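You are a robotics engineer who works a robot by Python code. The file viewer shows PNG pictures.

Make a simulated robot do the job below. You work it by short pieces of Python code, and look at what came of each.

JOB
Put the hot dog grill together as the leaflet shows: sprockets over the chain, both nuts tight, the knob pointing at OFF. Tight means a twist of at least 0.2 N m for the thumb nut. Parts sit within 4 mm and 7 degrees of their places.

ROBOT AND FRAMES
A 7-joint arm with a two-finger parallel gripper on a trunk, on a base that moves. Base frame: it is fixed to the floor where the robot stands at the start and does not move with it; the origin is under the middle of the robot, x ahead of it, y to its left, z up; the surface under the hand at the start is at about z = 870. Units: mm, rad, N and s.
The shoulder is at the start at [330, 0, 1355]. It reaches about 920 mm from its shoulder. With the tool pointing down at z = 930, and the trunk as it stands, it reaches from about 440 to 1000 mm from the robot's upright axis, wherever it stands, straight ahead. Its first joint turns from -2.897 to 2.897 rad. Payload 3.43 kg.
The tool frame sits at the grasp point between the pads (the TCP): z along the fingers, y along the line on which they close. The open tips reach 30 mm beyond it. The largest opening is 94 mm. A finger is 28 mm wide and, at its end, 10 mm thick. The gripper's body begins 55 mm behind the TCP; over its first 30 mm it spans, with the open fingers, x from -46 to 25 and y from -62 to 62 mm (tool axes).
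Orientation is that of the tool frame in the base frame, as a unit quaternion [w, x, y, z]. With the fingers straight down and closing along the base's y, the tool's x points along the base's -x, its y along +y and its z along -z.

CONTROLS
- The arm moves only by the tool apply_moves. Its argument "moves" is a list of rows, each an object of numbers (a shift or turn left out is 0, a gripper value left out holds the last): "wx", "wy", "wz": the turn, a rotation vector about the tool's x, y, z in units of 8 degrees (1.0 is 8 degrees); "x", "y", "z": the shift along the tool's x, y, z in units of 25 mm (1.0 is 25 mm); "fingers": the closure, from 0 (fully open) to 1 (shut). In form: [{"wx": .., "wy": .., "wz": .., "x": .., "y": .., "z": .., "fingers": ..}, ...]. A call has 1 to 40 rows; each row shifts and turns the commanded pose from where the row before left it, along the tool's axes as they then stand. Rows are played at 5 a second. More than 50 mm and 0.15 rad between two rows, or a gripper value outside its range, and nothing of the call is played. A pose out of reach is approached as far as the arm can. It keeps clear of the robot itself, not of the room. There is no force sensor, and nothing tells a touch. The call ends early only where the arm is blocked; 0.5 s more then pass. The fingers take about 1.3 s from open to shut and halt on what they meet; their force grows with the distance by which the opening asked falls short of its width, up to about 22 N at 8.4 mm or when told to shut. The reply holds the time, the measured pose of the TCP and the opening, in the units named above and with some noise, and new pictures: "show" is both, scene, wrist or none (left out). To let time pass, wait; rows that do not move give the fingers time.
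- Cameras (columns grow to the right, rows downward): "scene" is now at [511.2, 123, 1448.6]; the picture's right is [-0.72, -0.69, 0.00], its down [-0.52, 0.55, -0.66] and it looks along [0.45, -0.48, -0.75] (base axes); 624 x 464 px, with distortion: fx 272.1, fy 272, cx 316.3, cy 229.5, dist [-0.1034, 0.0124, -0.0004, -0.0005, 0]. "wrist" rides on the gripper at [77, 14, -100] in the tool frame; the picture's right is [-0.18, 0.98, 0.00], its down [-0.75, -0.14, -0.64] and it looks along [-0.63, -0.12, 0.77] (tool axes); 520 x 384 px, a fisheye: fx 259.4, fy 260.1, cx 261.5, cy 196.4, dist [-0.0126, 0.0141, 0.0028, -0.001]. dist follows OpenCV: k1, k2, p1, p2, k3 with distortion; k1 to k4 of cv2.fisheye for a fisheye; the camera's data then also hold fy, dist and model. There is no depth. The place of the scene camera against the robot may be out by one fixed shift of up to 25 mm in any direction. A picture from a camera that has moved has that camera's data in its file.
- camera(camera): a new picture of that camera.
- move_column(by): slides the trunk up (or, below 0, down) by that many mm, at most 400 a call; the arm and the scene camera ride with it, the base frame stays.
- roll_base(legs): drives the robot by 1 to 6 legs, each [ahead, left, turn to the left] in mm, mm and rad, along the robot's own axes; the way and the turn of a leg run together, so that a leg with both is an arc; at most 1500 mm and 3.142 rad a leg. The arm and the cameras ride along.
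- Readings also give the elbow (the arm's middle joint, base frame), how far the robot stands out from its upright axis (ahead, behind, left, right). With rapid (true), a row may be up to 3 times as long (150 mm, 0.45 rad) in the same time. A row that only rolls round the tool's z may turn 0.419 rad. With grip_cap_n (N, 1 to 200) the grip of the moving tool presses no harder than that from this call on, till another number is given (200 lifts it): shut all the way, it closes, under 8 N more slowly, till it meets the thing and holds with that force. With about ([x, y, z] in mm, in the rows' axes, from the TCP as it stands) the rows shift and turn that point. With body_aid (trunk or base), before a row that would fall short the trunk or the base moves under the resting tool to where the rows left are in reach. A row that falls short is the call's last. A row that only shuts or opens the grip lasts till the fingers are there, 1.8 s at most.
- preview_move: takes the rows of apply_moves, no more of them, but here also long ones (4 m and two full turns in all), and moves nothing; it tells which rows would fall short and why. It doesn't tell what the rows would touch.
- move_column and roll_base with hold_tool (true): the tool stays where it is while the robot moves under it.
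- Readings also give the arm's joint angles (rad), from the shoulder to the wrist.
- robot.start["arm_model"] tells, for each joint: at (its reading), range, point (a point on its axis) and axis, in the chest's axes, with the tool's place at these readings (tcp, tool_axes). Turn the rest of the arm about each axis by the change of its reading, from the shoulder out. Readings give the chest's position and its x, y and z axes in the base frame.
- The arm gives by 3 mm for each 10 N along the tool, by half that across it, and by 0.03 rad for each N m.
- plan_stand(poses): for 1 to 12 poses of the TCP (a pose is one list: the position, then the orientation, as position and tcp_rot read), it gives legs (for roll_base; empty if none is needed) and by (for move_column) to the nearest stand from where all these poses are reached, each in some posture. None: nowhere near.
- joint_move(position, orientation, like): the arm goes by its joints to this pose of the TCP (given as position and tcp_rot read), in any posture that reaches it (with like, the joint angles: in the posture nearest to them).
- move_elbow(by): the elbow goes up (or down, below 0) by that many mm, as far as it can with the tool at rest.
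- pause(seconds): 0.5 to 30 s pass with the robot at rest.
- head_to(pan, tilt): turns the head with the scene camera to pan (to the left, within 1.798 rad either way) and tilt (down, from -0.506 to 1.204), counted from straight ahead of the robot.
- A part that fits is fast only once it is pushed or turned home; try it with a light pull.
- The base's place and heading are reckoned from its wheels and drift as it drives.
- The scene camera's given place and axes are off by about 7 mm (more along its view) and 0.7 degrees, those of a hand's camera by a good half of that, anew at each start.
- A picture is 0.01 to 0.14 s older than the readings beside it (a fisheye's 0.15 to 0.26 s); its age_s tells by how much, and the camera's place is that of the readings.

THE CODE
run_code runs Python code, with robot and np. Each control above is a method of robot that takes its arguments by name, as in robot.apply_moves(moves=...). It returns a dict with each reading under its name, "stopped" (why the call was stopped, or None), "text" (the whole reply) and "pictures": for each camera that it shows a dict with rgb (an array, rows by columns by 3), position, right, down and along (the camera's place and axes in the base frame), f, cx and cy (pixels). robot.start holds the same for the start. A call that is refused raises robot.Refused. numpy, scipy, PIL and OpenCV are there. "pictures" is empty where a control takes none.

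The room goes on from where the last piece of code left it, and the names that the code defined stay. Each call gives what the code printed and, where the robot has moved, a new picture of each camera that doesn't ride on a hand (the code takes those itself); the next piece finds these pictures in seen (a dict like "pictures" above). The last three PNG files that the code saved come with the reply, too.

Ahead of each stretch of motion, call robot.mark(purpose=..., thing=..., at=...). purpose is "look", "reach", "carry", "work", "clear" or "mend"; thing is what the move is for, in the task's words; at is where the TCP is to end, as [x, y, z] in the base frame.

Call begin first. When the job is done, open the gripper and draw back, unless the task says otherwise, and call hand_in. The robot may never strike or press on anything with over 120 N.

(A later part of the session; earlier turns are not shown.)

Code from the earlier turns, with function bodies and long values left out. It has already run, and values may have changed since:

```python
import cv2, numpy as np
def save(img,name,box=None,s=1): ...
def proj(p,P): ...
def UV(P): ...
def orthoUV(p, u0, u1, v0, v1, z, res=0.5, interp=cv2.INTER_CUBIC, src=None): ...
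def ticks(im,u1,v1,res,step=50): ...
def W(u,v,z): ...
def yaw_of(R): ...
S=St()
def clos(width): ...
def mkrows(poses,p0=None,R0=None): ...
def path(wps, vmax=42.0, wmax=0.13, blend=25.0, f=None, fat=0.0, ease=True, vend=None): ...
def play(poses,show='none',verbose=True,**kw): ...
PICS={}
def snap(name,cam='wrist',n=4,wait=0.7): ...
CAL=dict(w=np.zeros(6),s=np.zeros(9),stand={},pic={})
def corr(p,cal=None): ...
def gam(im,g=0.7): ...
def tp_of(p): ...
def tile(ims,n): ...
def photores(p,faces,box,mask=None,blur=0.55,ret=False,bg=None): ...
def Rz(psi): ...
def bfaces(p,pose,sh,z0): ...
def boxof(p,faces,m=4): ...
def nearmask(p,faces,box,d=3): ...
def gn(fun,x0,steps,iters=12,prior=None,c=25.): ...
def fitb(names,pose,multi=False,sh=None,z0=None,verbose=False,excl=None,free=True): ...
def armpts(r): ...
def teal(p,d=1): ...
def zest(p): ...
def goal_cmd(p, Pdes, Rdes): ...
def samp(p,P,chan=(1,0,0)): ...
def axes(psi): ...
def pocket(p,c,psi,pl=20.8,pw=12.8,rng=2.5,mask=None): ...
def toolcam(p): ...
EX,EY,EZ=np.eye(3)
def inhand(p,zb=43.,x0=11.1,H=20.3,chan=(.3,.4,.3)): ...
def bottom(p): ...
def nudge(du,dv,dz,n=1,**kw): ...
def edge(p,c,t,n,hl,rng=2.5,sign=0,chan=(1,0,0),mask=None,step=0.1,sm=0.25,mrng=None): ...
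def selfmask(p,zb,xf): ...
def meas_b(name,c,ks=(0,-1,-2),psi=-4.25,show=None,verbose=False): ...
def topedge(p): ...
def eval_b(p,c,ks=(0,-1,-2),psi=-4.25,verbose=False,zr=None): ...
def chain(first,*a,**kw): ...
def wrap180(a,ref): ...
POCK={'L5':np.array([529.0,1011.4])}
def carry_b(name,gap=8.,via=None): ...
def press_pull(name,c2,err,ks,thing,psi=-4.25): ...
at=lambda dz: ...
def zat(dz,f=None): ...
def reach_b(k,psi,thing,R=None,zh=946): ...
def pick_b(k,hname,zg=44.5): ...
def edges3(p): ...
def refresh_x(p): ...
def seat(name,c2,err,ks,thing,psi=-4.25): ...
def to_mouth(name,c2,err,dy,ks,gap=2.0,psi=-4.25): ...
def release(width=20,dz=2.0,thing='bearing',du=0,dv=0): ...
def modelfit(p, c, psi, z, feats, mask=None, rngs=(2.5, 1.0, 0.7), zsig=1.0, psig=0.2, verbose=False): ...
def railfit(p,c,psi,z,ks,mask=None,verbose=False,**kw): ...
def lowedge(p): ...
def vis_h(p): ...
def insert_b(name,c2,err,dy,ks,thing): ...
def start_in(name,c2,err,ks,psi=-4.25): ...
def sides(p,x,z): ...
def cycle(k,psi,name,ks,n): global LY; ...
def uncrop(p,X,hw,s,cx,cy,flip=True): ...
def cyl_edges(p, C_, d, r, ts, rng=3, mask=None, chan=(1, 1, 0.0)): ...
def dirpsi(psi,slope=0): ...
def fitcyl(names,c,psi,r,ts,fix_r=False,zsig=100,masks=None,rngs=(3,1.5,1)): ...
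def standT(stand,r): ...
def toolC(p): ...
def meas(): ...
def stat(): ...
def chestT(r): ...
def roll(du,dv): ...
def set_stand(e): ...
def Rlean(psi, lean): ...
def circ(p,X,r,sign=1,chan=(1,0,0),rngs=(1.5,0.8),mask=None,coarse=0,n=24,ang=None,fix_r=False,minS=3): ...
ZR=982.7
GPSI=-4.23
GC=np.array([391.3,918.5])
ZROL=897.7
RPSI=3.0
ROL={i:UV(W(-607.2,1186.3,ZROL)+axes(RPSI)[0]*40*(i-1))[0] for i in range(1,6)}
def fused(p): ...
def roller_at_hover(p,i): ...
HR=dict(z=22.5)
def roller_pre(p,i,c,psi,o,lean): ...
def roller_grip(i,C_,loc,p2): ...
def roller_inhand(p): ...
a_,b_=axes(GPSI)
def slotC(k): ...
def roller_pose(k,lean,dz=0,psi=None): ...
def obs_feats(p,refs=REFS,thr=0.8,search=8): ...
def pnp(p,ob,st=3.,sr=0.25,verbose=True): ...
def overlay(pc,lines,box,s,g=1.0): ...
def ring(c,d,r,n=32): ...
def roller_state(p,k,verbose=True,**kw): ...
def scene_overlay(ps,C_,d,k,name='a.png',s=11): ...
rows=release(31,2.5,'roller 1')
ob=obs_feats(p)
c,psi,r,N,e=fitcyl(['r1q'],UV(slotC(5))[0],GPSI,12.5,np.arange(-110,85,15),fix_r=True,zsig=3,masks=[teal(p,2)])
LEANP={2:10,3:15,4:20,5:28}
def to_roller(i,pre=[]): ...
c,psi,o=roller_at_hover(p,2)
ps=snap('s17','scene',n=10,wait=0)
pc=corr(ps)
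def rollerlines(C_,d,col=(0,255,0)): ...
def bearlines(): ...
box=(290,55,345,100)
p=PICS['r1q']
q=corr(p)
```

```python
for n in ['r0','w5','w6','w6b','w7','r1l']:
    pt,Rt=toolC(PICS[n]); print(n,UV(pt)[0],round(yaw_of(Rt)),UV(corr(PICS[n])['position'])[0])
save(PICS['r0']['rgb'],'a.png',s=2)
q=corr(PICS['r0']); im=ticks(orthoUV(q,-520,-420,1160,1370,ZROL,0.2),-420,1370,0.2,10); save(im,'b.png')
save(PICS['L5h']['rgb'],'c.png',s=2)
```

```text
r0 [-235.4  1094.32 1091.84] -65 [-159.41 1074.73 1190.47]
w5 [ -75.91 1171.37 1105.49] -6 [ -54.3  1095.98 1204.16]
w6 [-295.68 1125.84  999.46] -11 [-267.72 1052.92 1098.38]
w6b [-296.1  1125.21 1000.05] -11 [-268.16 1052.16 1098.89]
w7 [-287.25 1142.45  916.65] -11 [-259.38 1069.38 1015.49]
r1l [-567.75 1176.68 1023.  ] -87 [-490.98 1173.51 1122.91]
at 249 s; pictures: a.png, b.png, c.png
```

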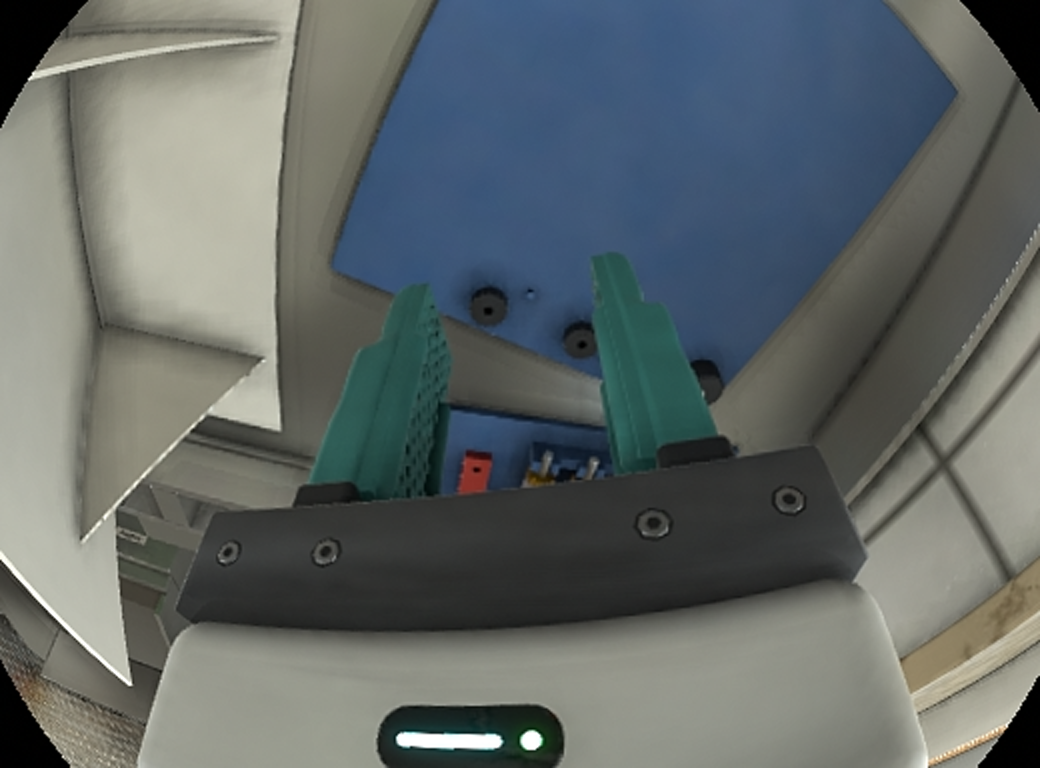

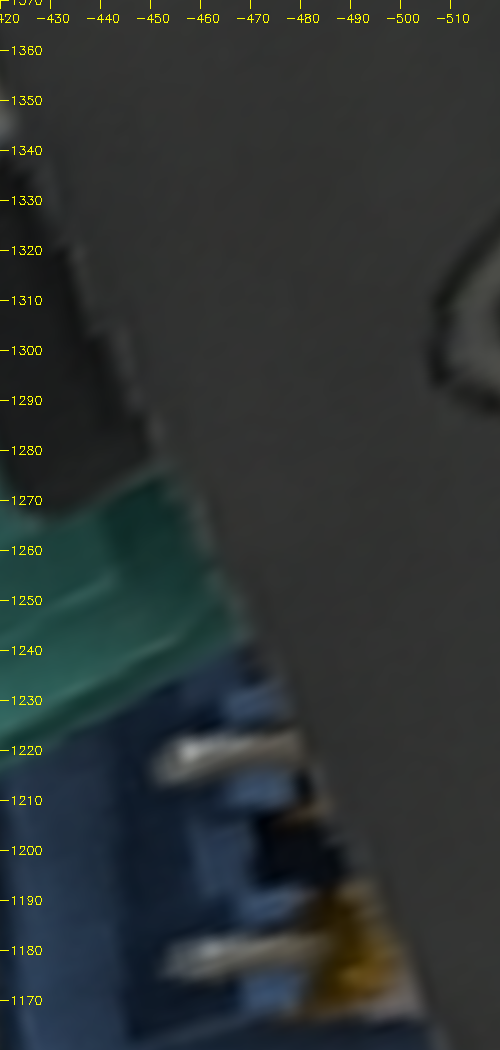

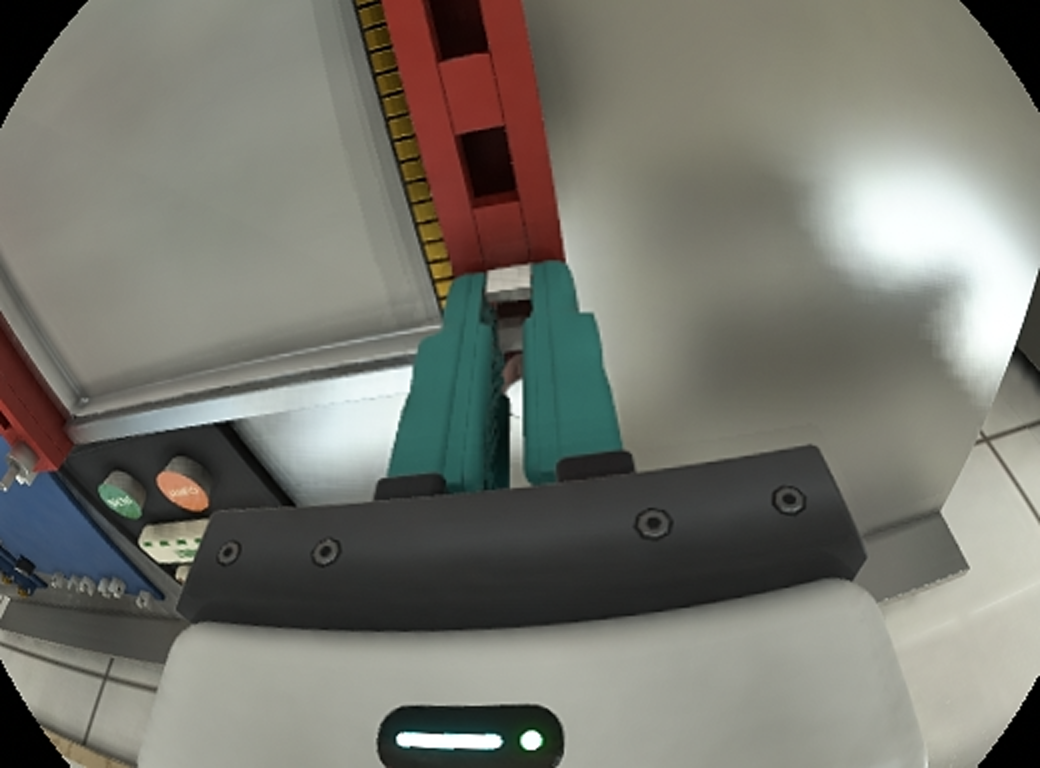

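```python
ar,br=axes(RPSI)
def orthoAB(p,c,a,b,ha,hb,res,g=1.0):
    # up = +a, left = +b, centred on c (base xyz); ticks every 5 mm
    bs=hb-np.arange(int(round(2*hb/res)))*res; as_=ha-np.arange(int(round(2*ha/res)))*res
    Bb,Aa=np.meshgrid(bs,as_); Pp=c+Bb.reshape(-1,1)*b+Aa.reshape(-1,1)*a
    uv=proj(p,Pp).astype(np.float32); im=cv2.remap(p['rgb'],uv[:,0].reshape(Bb.shape),uv[:,1].reshape(Bb.shape),cv2.INTER_CUBIC)
    if g!=1: im=(255*(im/255.)**g).astype(np.uint8)
    im=im.copy()
    for x in range(-int(hb)//5*5,int(hb)+1,5):
        j=int(round((hb-x)/res)); cv2.line(im,(j,0),(j,10 if x%10==0 else 5),(255,255,0),1)
        if x%10==0: cv2.putText(im,str(x),(j-10,22),0,0.35,(255,255,0),1)
    for x in range(-int(ha)//5*5,int(ha)+1,5):
        j=int(round((ha-x)/res)); cv2.line(im,(0,j),(10 if x%10==0 else 5,j),(255,255,0),1)
        if x%10==0: cv2.putText(im,str(x),(12,j+4),0,0.35,(255,255,0),1)
    return im
c2=W(*ROL[2])+br*130
vis=[]
for n,pp in PICS.items():
    q=corr(pp); uv=proj(q,np.array([c2,c2+br*22,c2-br*15])); h,w_=pp['rgb'].shape[:2]
    if ((uv>3)&(uv<[w_-3,h-3])).all() and (c2-q['position'])@q['along']>0: vis.append((round(np.linalg.norm(c2-q['position'])),n))
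print(sorted(vis)[:14])
ims=[]
for d_,n in sorted(vis)[:8]:
    im=orthoAB(corr(PICS[n]),c2,ar,br,60,32,0.22,0.75); cv2.putText(im,n,(60,50),0,0.6,(0,255,0),1); ims.append(im)
save(tile(ims,4),'a.png')
```

```text
[(194, 'b8c'), (215, 'b8h'), (288, 'w7'), (289, 'w8'), (324, 'w9'), (328, 'b9c'), (333, 'w6'), (334, 'w6b'), (341, 'b9h'), (454, 'r0'), (535, 'w5'), (538, 'b1c'), (544, 'b0c'), (544, 'b0g')]
at 249 s; pictures: a.png
```

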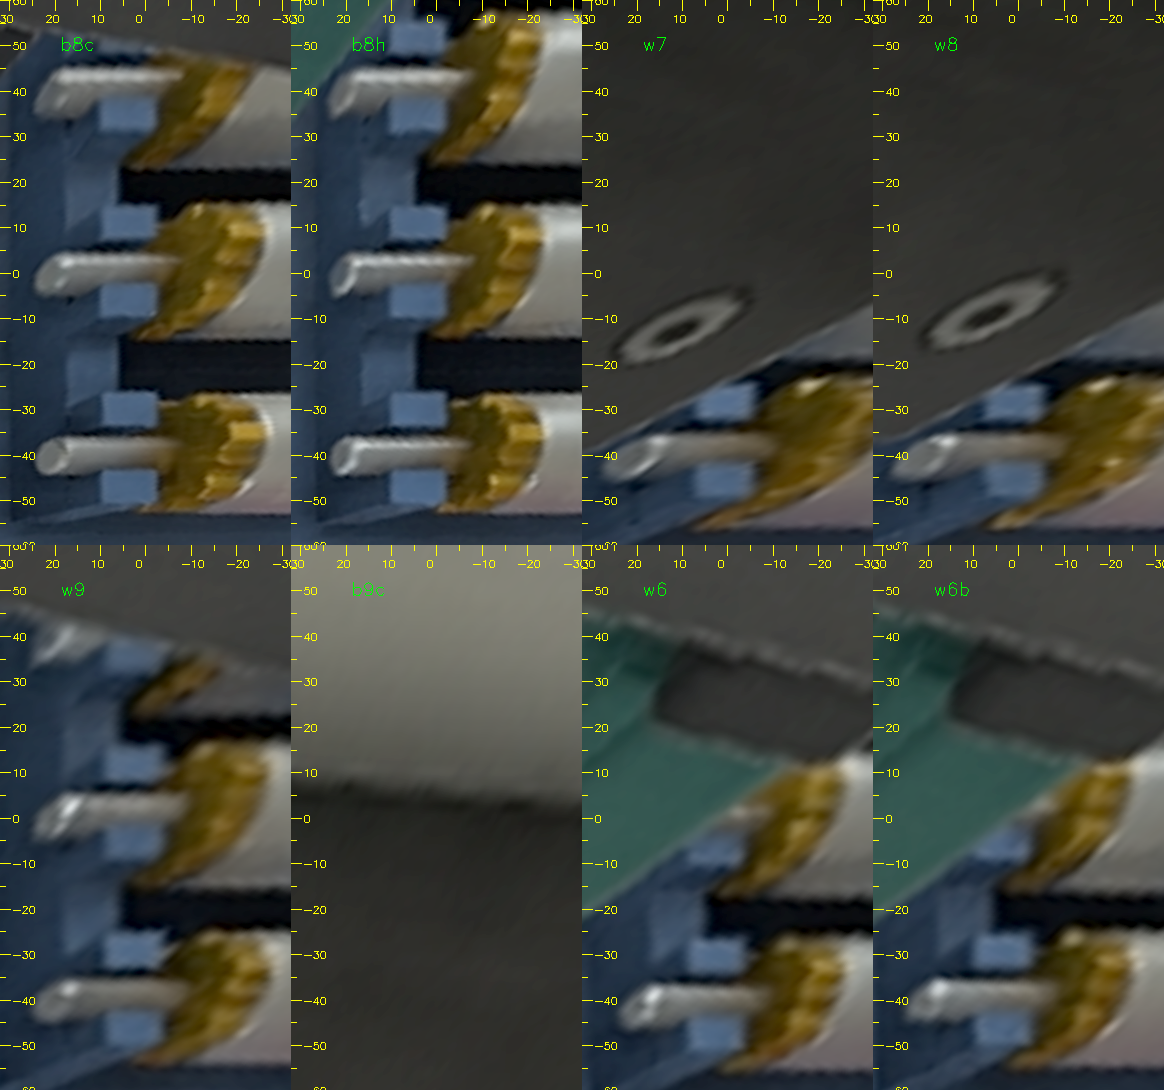

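```python
ims=[]
for n,k in (('L3a','L3'),('L2a','L2'),('L1a','L1'),('R4a','R4'),('R3a','R3'),('R2a','R2'),('L4p5','L3'),('R4p','R3')):
    im=orthoAB(corr(PICS[n]),W(*POCK[k],ZR),a_,b_,60,32,0.22,0.75); cv2.putText(im,n,(60,50),0,0.6,(0,255,0),1); ims.append(im)
    print(n,np.array([a_,b_,EZ])@(corr(PICS[n])['position']-W(*POCK[k],ZR)))
save(tile(ims,4),'a.png')
```

```text
L3a [-76.93  13.96 153.19]
L2a [-73.17  14.77 148.23]
L1a [-77.76  14.06 152.39]
R4a [-74.36  14.57 145.09]
R3a [-76.64  16.55 148.59]
R2a [-75.54  15.86 148.58]
L4p5 [-37.9   13.22 134.19]
R4p [-35.14  14.92 129.49]
at 249 s; pictures: a.png
```

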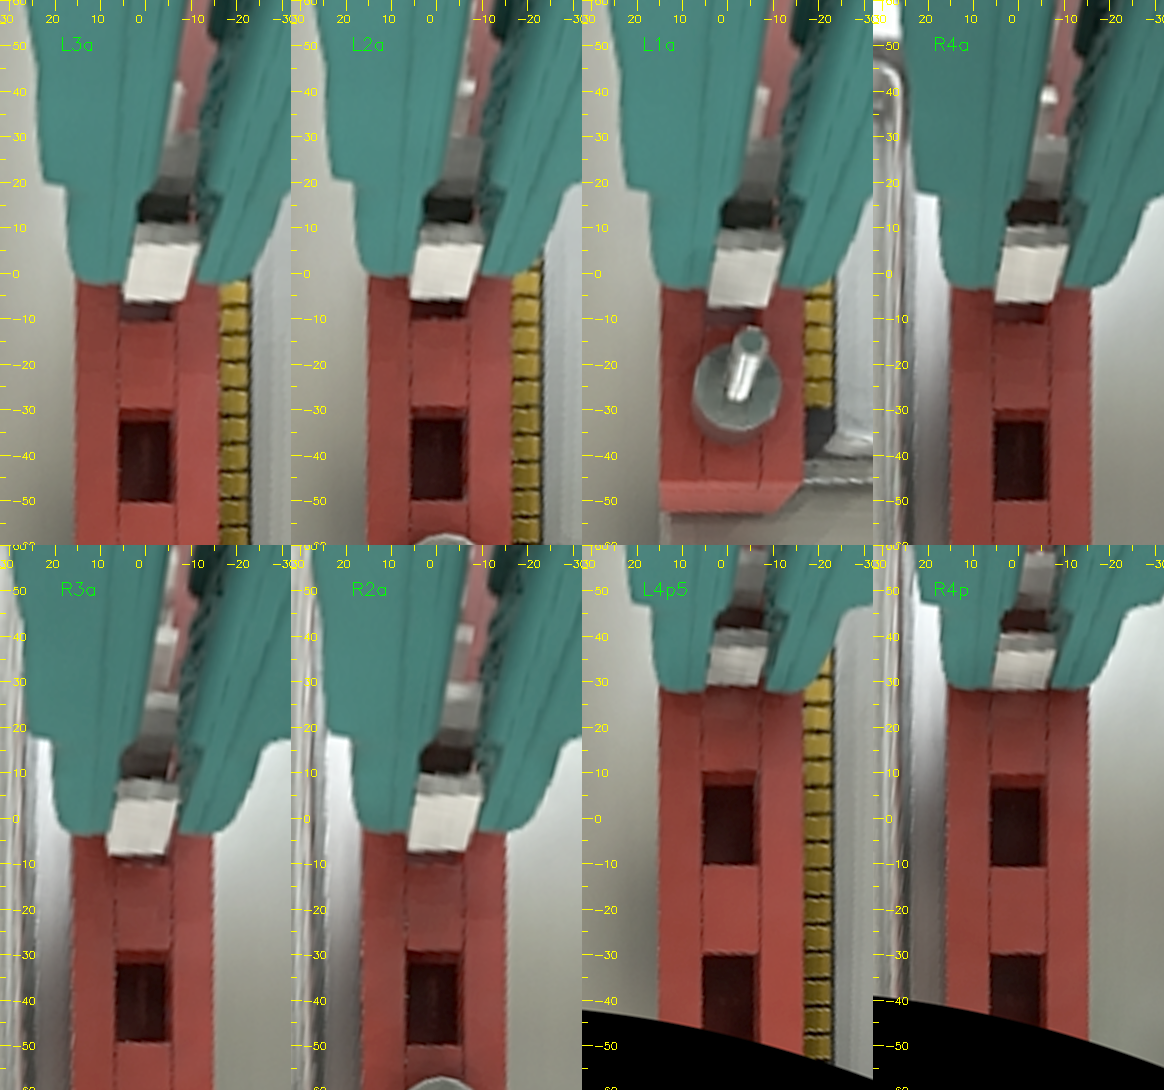

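```python
q=corr(PICS['r1q'])
def railines(sd):
    s=1 if sd=='L' else -1; c=W(*GC,ZR)+b_*144.1*s
    return [([c+a_*x+b_*y for x in np.linspace(-124.6,124.6,30)],(255,255,0)) for y in (-16,16)]
box=(220,165,295,225)
L=rollerlines(slotC(5),b_)+bearlines()+railines('R')
save(np.hstack([overlay(q,L,box,9,0.8),overlay(q,[],box,9,0.8)]),'a.png')
box=(328,160,380,200)
save(np.hstack([overlay(pc,L,box,13,0.8),overlay(pc,[],box,13,0.8)]),'b.png')
```

```text
at 249 s; pictures: a.png, b.png
```

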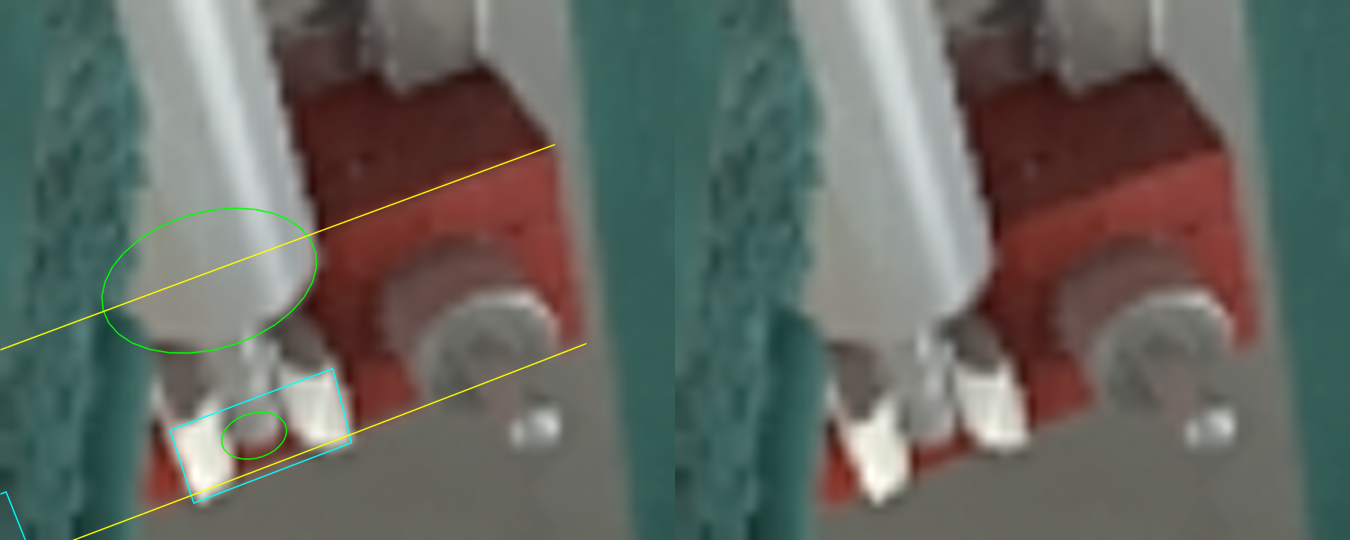

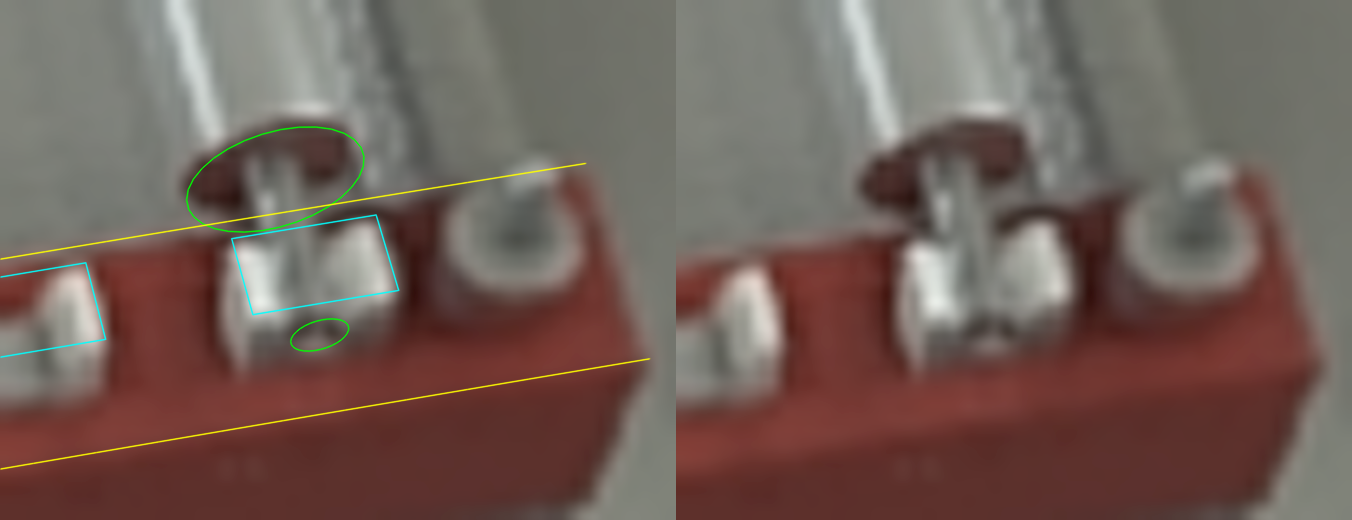

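```python
def scene_reg(ps,verbose=True):
    # shift of the scene picture's pose so that both rails' edges and ends fit
    n=ps['name']; CAL['pic'].pop(n,None); pc=corr(ps); cR=W(*GC,ZR)-b_*144.1; ob=[]
    ch=(1,-1,0)
    for x in (-100,-60,-20,20,60,100):
        o,s=edge(pc,cR+a_*x+b_*16,a_,b_,7,4,-1,ch,sm=0.8)
        if o is not None and s>2: ob.append(o)
    db=np.median(ob)
    oa=[edge(pc,cR+a_*124.6+b_*y-EZ*z,b_,a_,3,4,-1,ch,sm=0.8)[0] for y,z in ((-10,0),(0,0))]
    of=[edge(pc,cR-a_*124.6+b_*y,b_,a_,2,4,1,ch,sm=0.8)[0] for y in (-12,12)]
    if verbose: print(n,'rail inner edge',np.round(ob,2),'rear',oa,'front',of)
    return db
def scene_end(ps,C_,d):
    pc=corr(ps); E=C_-d*125.3; w_=np.array(pc['position'])-E; w_-=d*(w_@d); w_/=np.linalg.norm(w_); n=np.cross(d,w_)
    o=[edge(pc,E+(w_*np.cos(t)+n*np.sin(t))*12.5,n,d,0.8,5,1,(0,1,1),sm=0.6) for t in np.radians([-40,-20,0,20,40])]
    return [None if x[0] is None else round(x[0],2) for x in o]
for sn,wn in (('s13','r1a'),('s14','r1b'),('s15','r1i'),('s16',None),('s17',None)):
    db=scene_reg(PICS[sn])
    if wn: pt,Rt=toolC(PICS[wn]); C_=pt+Rt@HR['loc']; d=Rt[:,0]
    else: C_=slotC(5); d=b_
    if sn=='s15': C_=C_-EZ*(C_[2]-987); d=b_
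    print('   rel b %.2f'%((C_-slotC(5))@b_),'end',scene_end(PICS[sn],C_,d),'db %.2f'%db)
```

```text
s13 rail inner edge [-0.36 -1.1  -1.18 -1.25 -1.25 -0.69] rear [np.float64(-0.669069626182333), np.float64(-0.2282235741615466)] front [np.float64(0.02761554531751287), np.float64(0.0761563856154499)]
   rel b -2.27 end [np.float64(1.4), np.float64(0.85), np.float64(1.13), np.float64(0.3), np.float64(0.4)] db -1.14
s14 rail inner edge [-0.54 -1.09 -1.09 -1.34 -1.29 -0.89] rear [np.float64(-0.6445799492299713), np.float64(-0.27340457141401053)] front [np.float64(0.004495366942119716), np.float64(0.04174362495539796)]
   rel b -1.22 end [np.float64(0.88), np.float64(0.2), np.float64(-0.05), np.float64(-0.07), np.float64(-1.61)] db -1.09
s15 rail inner edge [-0.43 -1.08 -1.09 -1.23 -1.23 -0.73] rear [np.float64(-0.6645956046879444), np.float64(-0.2890148779377508)] front [np.float64(-0.004032392986136557), np.float64(0.04639714956281793)]
   rel b 0.48 end [np.float64(0.31), np.float64(-0.08), np.float64(0.22), np.float64(0.58), np.float64(0.71)] db -1.08
s16 rail inner edge [-0.5  -1.16 -1.17 -1.28 -1.21 -0.61] rear [np.float64(-0.6289536211639799), np.float64(-0.31872855611147166)] front [np.float64(-0.12912553027273965), np.float64(-0.03460010513665068)]
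   rel b 0.00 end [np.float64(1.48), np.float64(0.77), np.float64(0.91), np.float64(0.77), np.float64(0.91)] db -1.16
s17 rail inner edge [-0.62 -1.07 -1.03 -1.32 -1.27 -0.82] rear [np.float64(-0.6429472289979614), np.float64(0.027054145932179807)] front [np.float64(-0.20315846013838268), np.float64(-0.20502747669817722)]
   rel b 0.00 end [np.float64(1.14), np.float64(0.65), np.float64(0.88), np.float64(1.33), np.float64(1.39)] db -1.05
at 249 s; pictures: none, as the robot has not moved
```

```python
p=PICS['r2h']; c,psi,o=roller_at_hover(p,2)
C_,loc,p2=roller_pre(p,2,c,psi,o,LEANP[2]); save(p2['rgb'],'b.png',s=2)
```

```text
roller [-605.13 1225.73  897.7 ] psi 3.02 26 0.21 end [-0.62 -2.04 -1.5  -1.28]
t250.7 meas [-607.67 1216.27  951.2 ] yaw -87.10 tilt 0.76 9.89 meas-cmd [-1.47 -1.77 -2.04] dyaw -0.30 grip 30.2 elbow [-311.52 1057.23 1221.5 ] chest z 1357.2 q [0.09, 1.18, 1.48, 1.0, -1.03, -1.37, 0.4]
roller in tool frame [ 0.67 -0.3  55.23] psi 2.92 10 0.08 fused [ 0.84 -0.72 54.68]
at 251 s; pictures: scene, b.png
```

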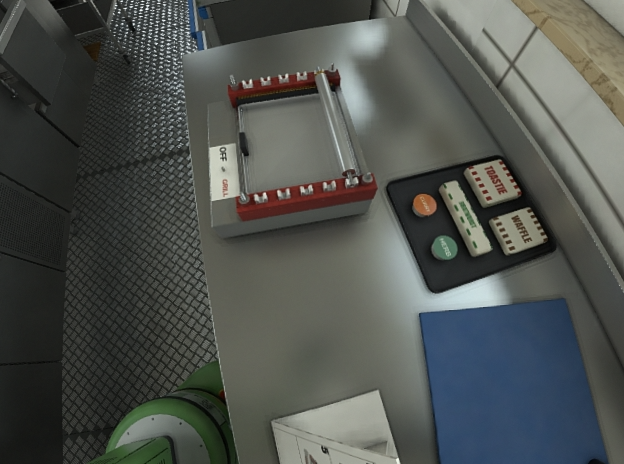

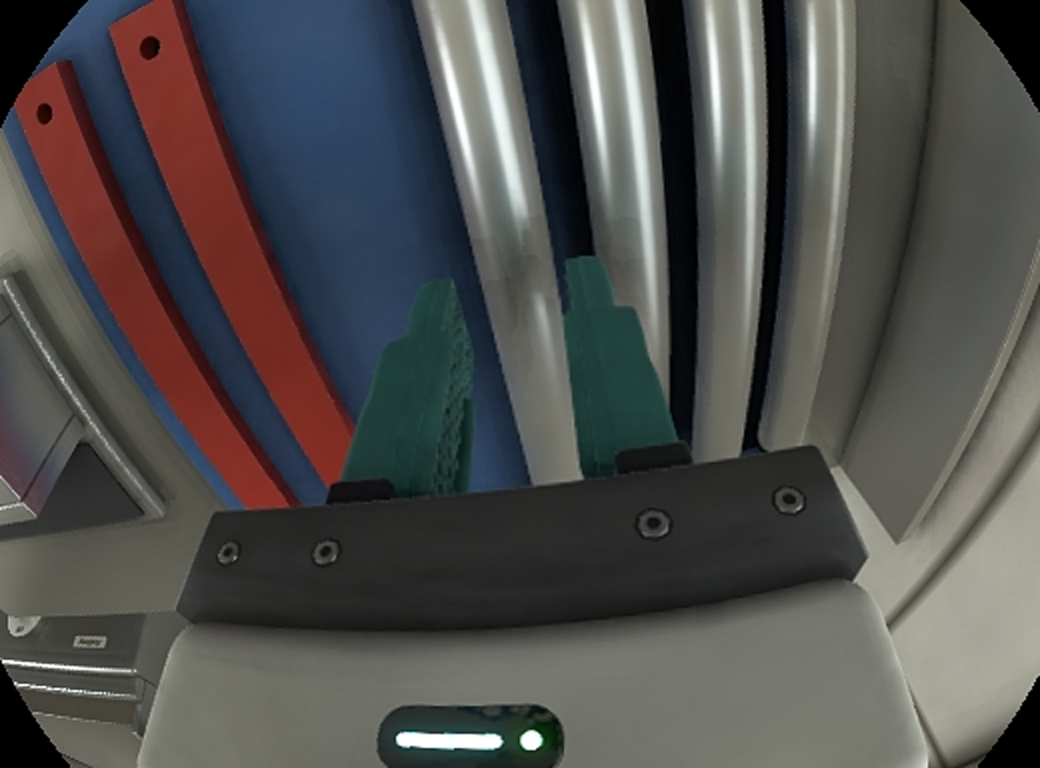

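```python
p=roller_grip(2,C_,loc,p2); print(roller_inhand(p)); save(p['rgb'],'b.png',s=2)
```

```text
t252.2 meas [-605.65 1220.96  920.1 ] yaw -87.17 tilt 0.86 9.94 meas-cmd [-0.16 -2.44 -1.41] dyaw -0.38 grip 30.2 elbow [-322.01 1048.07 1213.4 ] chest z 1357.9 q [0.12, 1.15, 1.5, 0.9, -1.03, -1.3, 0.44]
t253.0 meas [-607.62 1221.01  919.  ] yaw -86.94 tilt 0.88 9.95 meas-cmd [-2.13 -2.39 -2.51] dyaw -0.15 grip 24.3 elbow [-325.83 1048.67 1209.9 ] chest z 1357.9 q [0.12, 1.15, 1.49, 0.9, -1.03, -1.3, 0.44]
in hand [ 1.28  0.93 21.91] {'z': 22.5, 'loc': array([ 0.85, -0.1 , 21.91]), 'dir': array([1.  , 0.  , 0.01])}
(16, array([ 0.4, -0.1,  0.3, -0.1,  0.4, -0.1,  0.3, -0.1,  0.2, -0.1,  0.2, -0.1,  0.2, -0.1,  0.2, -0.1]))
at 253 s; pictures: scene, b.png
```

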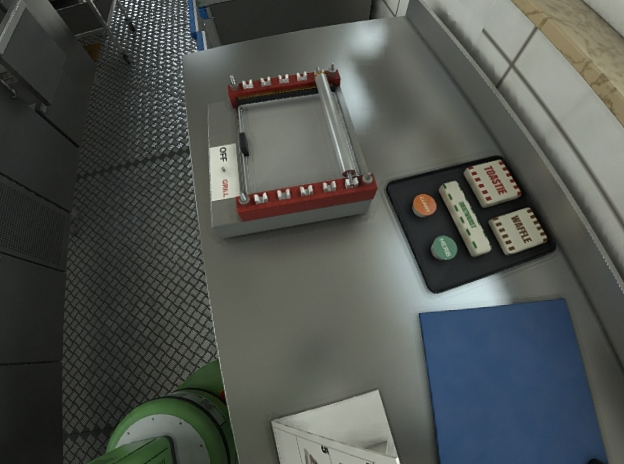

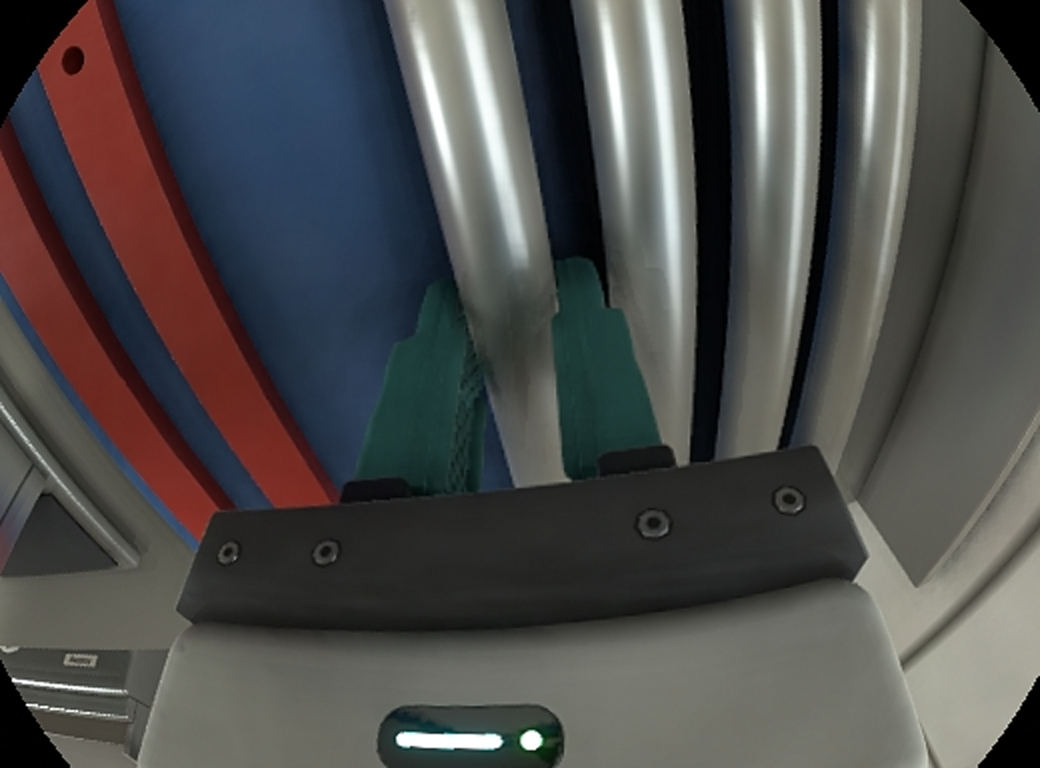

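```python
LEANG={5:20,4:15,3:10,2:5,1:-3}
OFFG=W(-0.8,-2.5,3.6)
def carry_roller(i,k,dz=20):
    Pf,Rf=roller_pose(k,LEANG[k],0); robot.mark(purpose='carry',thing='roller %d'%i,at=list(Pf))
    Ph=Pf-OFFG+EZ*dz; P0=S.p.copy(); R0=S.R.copy(); v0=UV(P0)[0][1]
    up=path([(P0+EZ*28,R0)],vmax=14,vend=14); 
    sp,sR=S.p,S.R; S.p=P0+EZ*28
    wps=[(P0+W(30,-10,110),R0),(W(-300,min(v0-40,1200),1080),Rlean(-88,(LEANP.get(i,8)+LEANG[k])/2)),(W(60,1075,1090),Rlean(-92,LEANG[k]+2)),(Ph+W(-25,5,62),Rf),(Ph+EZ*22,Rf)]
    mid=path(wps,vmax=46,blend=35,vend=14); S.p,S.R=Ph+EZ*22,Rf
    dn=path([(Ph,Rf)],vmax=10,vend=5); S.p,S.R=sp,sR
    poses=up+mid+dn
    pv=robot.preview_move(moves=mkrows(poses[:40])); print(pv['text'],len(poses))
    if 'every row' not in pv['text']: return None
    play(poses); return True
def look_roller(tag,k):
    p=snap(tag); ih=roller_inhand(p); print('in hand',ih); C_,d,rel=roller_state(p,k,verbose=False)
    ps=snap('s_'+tag,'scene',wait=0); db=scene_reg(ps,False); e=[x for x in scene_end(ps,C_,d) if x is not None]
    sb=rel[1]+np.median(e)-db; print('end',np.round(e,2),'db %.2f'%db,'scene b %.2f'%sb)
    scene_overlay(ps,C_,d,k); save(p['rgb'],'b.png',s=2); return C_,d,rel,sb
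if carry_roller(2,4): C_,d,rel,sb=look_roller('r2a',4)
```

```text
every row is in reach 34
t260.2 meas [ 387.93  955.27 1027.1 ] yaw -94.09 tilt -0.83 14.56 meas-cmd [-0.79 -0.    2.51] dyaw 0.14 grip 24.2 elbow [ 119.4   723.13 1269.7 ] chest z 1360.5 q [-1.65, 1.31, 1.46, 0.57, -1.58, -1.31, 2.77]
in hand (16, array([ 0.4,  0.6,  0.4, -0.3,  0.4, -0.3,  0.4, -0.3,  0.3, -0.3,  0.3, -0.3,  0.3, -0.2,  0.3, -0.2]))
rel slot a,b,z [ 2.54 -0.99 18.26] +u end a -0.36 z 0.36 n 7
end [ 1.34  1.12  0.64 -0.41 -0.03] db -1.12 scene b 0.77
at 260 s; pictures: scene, a.png, b.png
```

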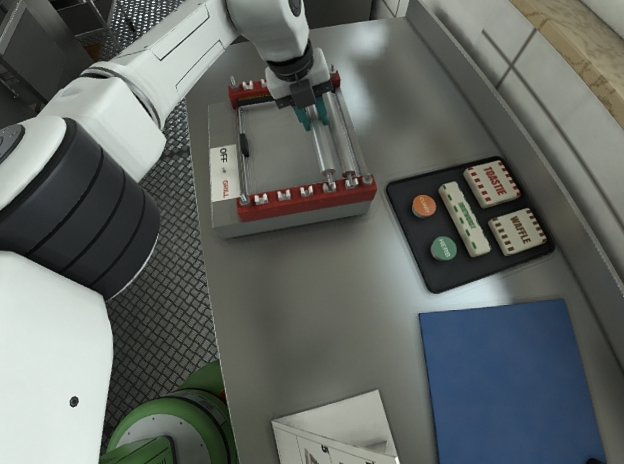

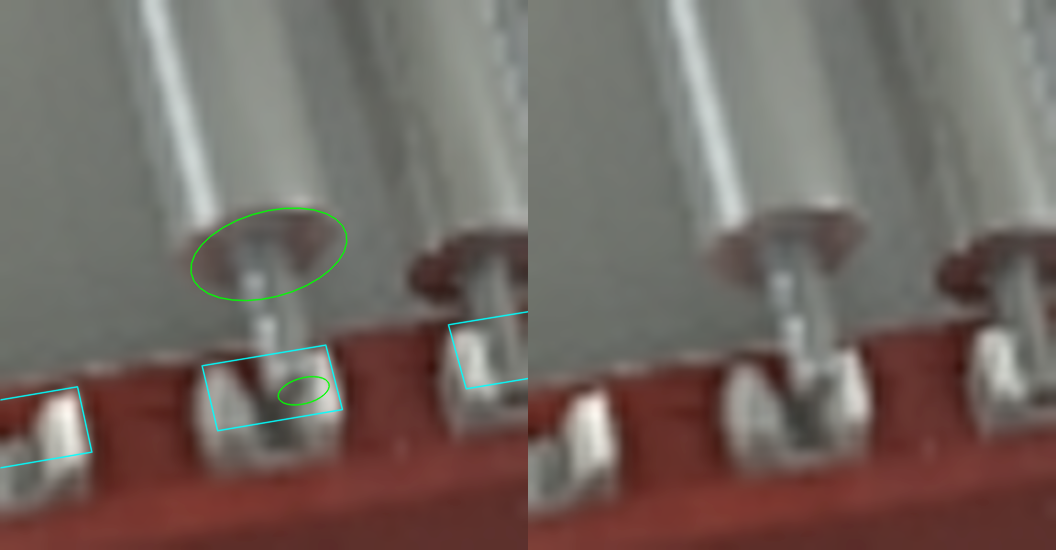

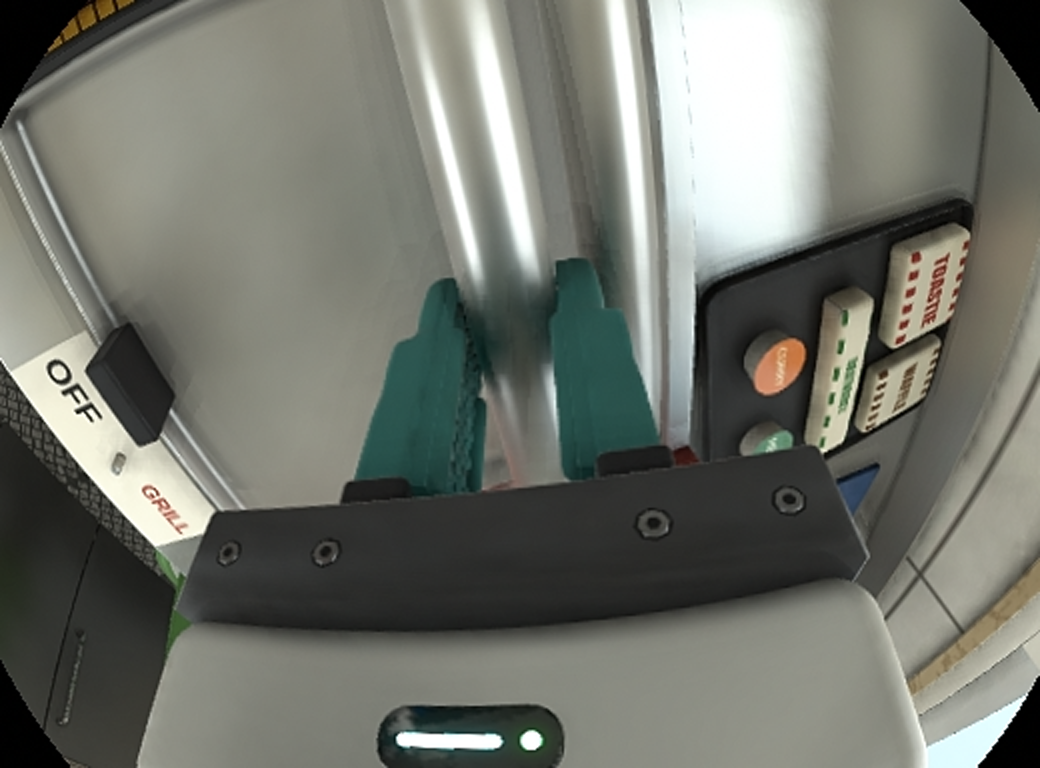

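```python
def lower(da,db,dz,n=3):
    p0=S.p.copy(); rows=[]
    for j in range(1,n+1):
        t=min(1,j*1.6/n); rows.append((p0+(a_*da+b_*db)*t-EZ*dz*j/n,S.R,None))
    return play(rows)
lower(-2.1,-1.4,7.5,3); C_,d,rel,sb=look_roller('r2b',4)
```

```text
t261.1 meas [ 386.73  951.62 1017.9 ] yaw -94.09 tilt -0.83 14.56 meas-cmd [-0.74 -1.45  0.81] dyaw 0.14 grip 24.2 elbow [ 114.71  725.38 1267.1 ] chest z 1360.5 q [-1.66, 1.3, 1.46, 0.57, -1.58, -1.3, 2.77]
in hand (16, array([ 0.4,  0.6,  0.3, -0.5,  0.4, -0.2,  0.4, -0.2,  0.3, -0.2,  0.3, -0.2,  0.3, -0.2,  0.3, -0.1]))
rel slot a,b,z [-0.08 -3.01  9.77] +u end a -0.47 z 0.13 n 7
end [ 2.    1.06  0.64 -0.46 -0.19] db -1.10 scene b -1.28
at 261 s; pictures: scene, a.png, b.png
```

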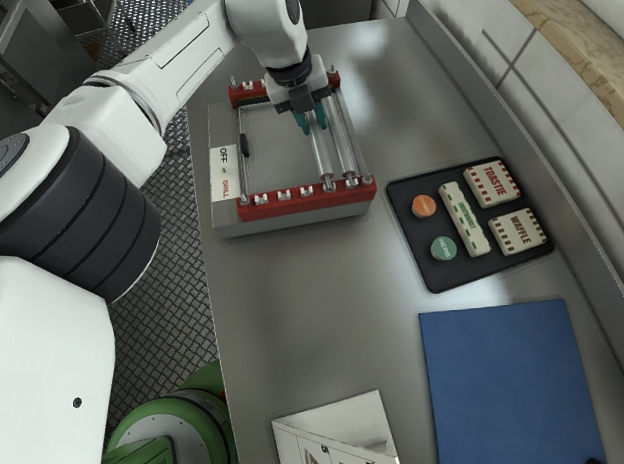

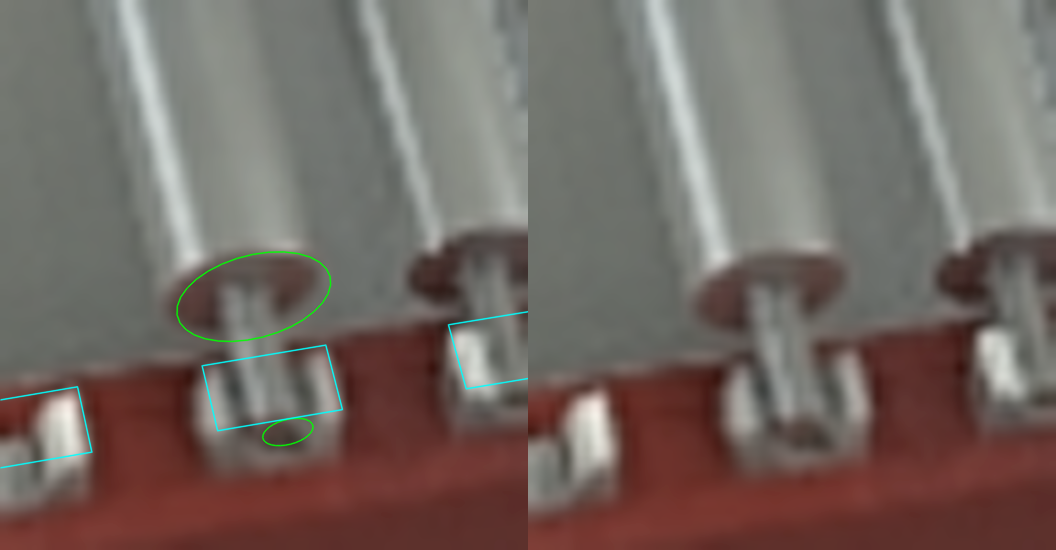

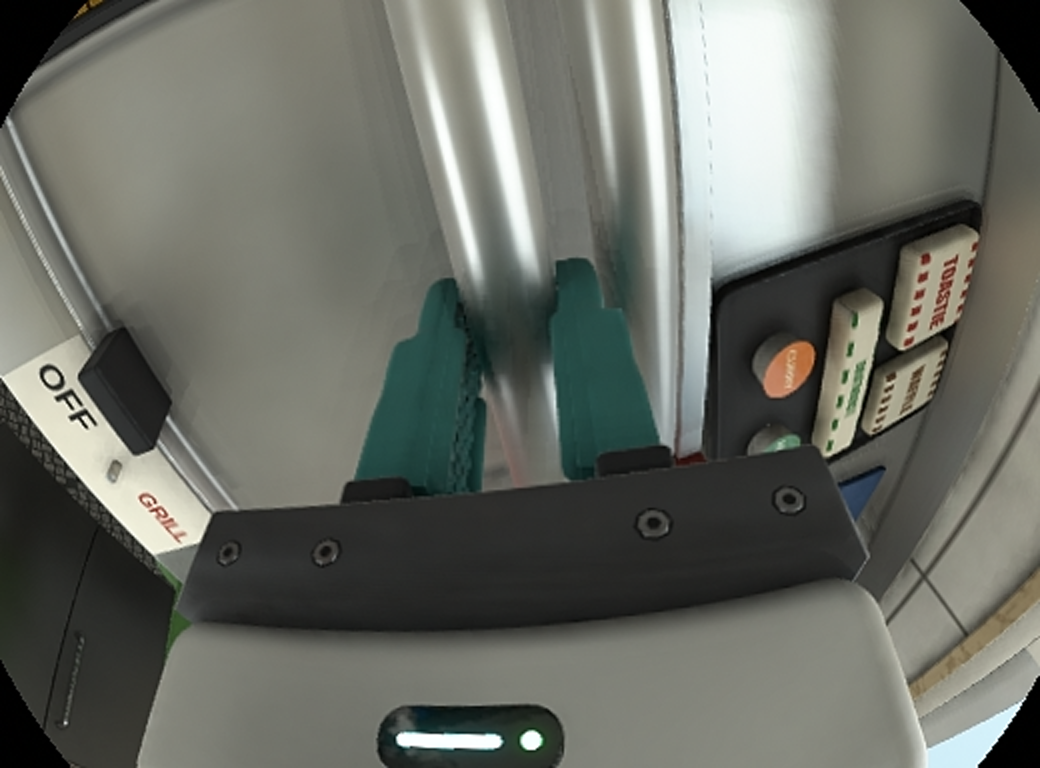

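```python
lower(0.4,0.5,10,4); C_,d,rel,sb=look_roller('r2i',4)
```

```text
t262.2 meas [ 387.16  952.97 1009.4 ] yaw -94.15 tilt -0.84 14.55 meas-cmd [-0.78 -0.53  2.31] dyaw 0.08 grip 24.2 elbow [ 117.37  726.54 1260.5 ] chest z 1360.5 q [-1.65, 1.29, 1.46, 0.56, -1.57, -1.29, 2.79]
in hand (16, array([ 0.4,  0.4,  0.3, -0.2,  0.4, -0.2,  0.4, -0.2,  0.3, -0.1,  0.3, -0.1,  0.3, -0.2,  0.3, -0.1]))
rel slot a,b,z [ 0.53 -2.31  1.15] +u end a -0.27 z 0.21 n 7
end [ 1.13  0.56  0.57  0.24 -1.36] db -1.13 scene b -0.62
at 262 s; pictures: scene, a.png, b.png
```

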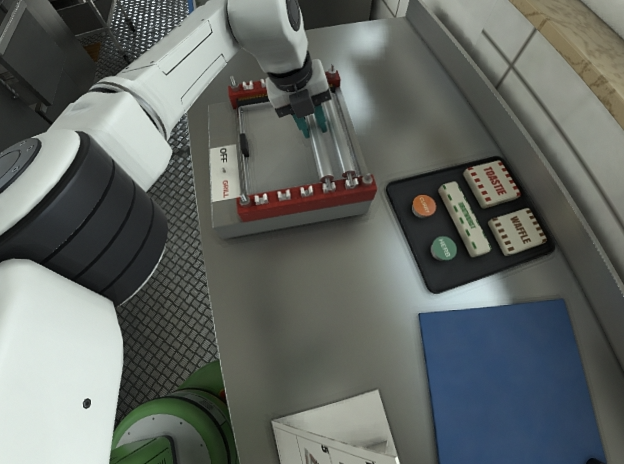

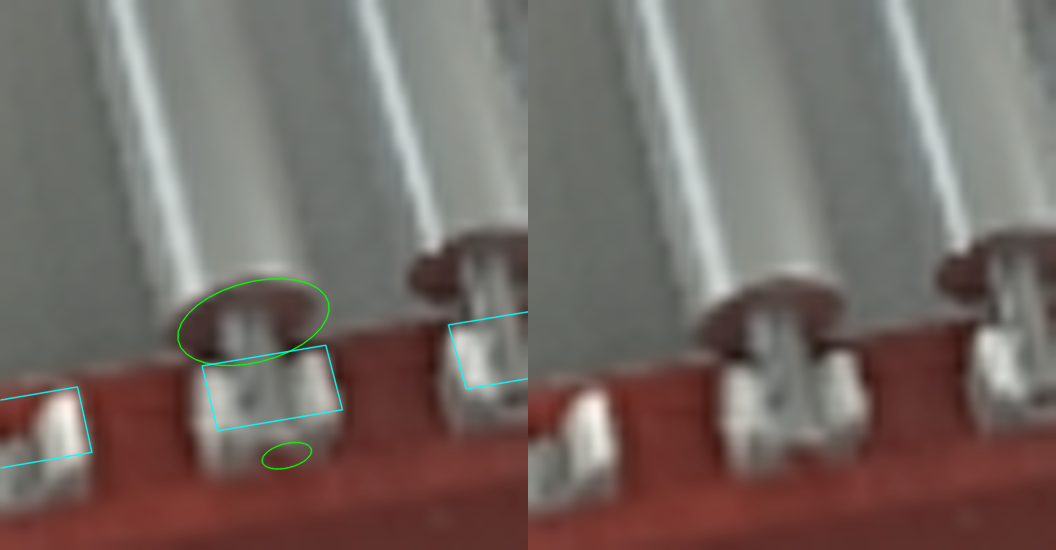

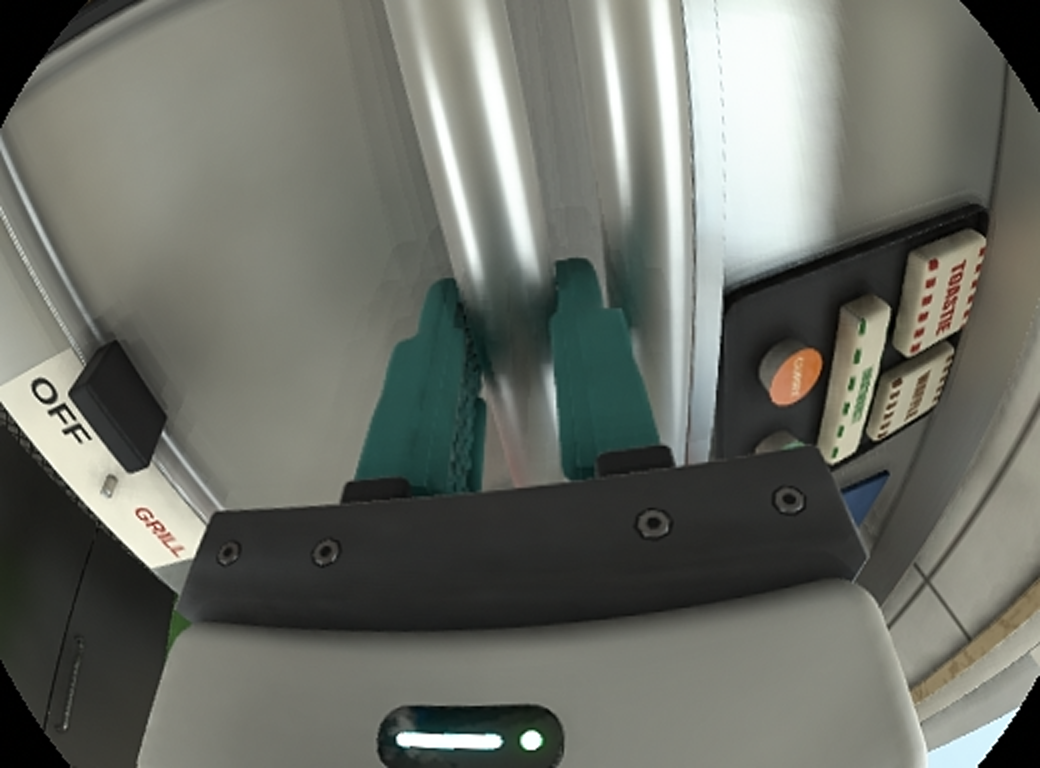

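```python
Pseat4=S.p.copy(); Rs4=S.R.copy()
rows=release(29,0.5,'roller 2'); play(rows,verbose=False)
Pg=Pseat4+a_*(40-0.53-0.7)-b_*20+EZ*(990.7-988.15)
robot.mark(purpose='mend',thing='roller 1',at=list(Pg))
z_=Rs4[:,2]
play(path([(S.p-z_*34,Rs4),(Pg-z_*36-a_*18+EZ*4,Rs4),(Pg-z_*32,Rs4)],vmax=18,blend=8,vend=6))
p=snap('r1m'); ob=obs_feats(p); pnp(p,ob,verbose=False); pt,Rt=toolC(p)
for k,z0 in ((5,991.5),(4,987)):
    c,psi,r,N,e=fitcyl(['r1m'],UV(slotC(k))[0]*[1,1,0]+[0,0,z0],GPSI,12.5,np.arange(0,70,10),fix_r=True,zsig=3,masks=[teal(p,2)]); print(k,c,psi,N,e, np.array([a_,b_,EZ])@(W(*c)-slotC(k)),'tool',Rt.T@(W(*c)-pt))
save(p['rgb'],'b.png',s=2)
```

```text
t265.2 meas [ 365.93  981.78 1041.7 ] yaw -94.26 tilt -0.79 14.47 meas-cmd [ 0.18 -0.65  1.15] dyaw -0.03 grip 29.3 elbow [ 121.7  716.6 1275.7] chest z 1354.9 q [-1.68, 1.35, 1.52, 0.73, -1.6, -1.31, 2.63]
5 [385.43 997.98 998.85] -3.089553431816201 14 0.3932890648294439 [-0.3   0.01 11.85] tool [23.96  5.43 44.63]
4 [388.35 957.62 984.87] -5.023627559075402 12 0.4643695510961805 [-0.77 -0.06 -2.13] tool [ 23.94 -37.25  47.95]
at 265 s; pictures: scene, b.png
```

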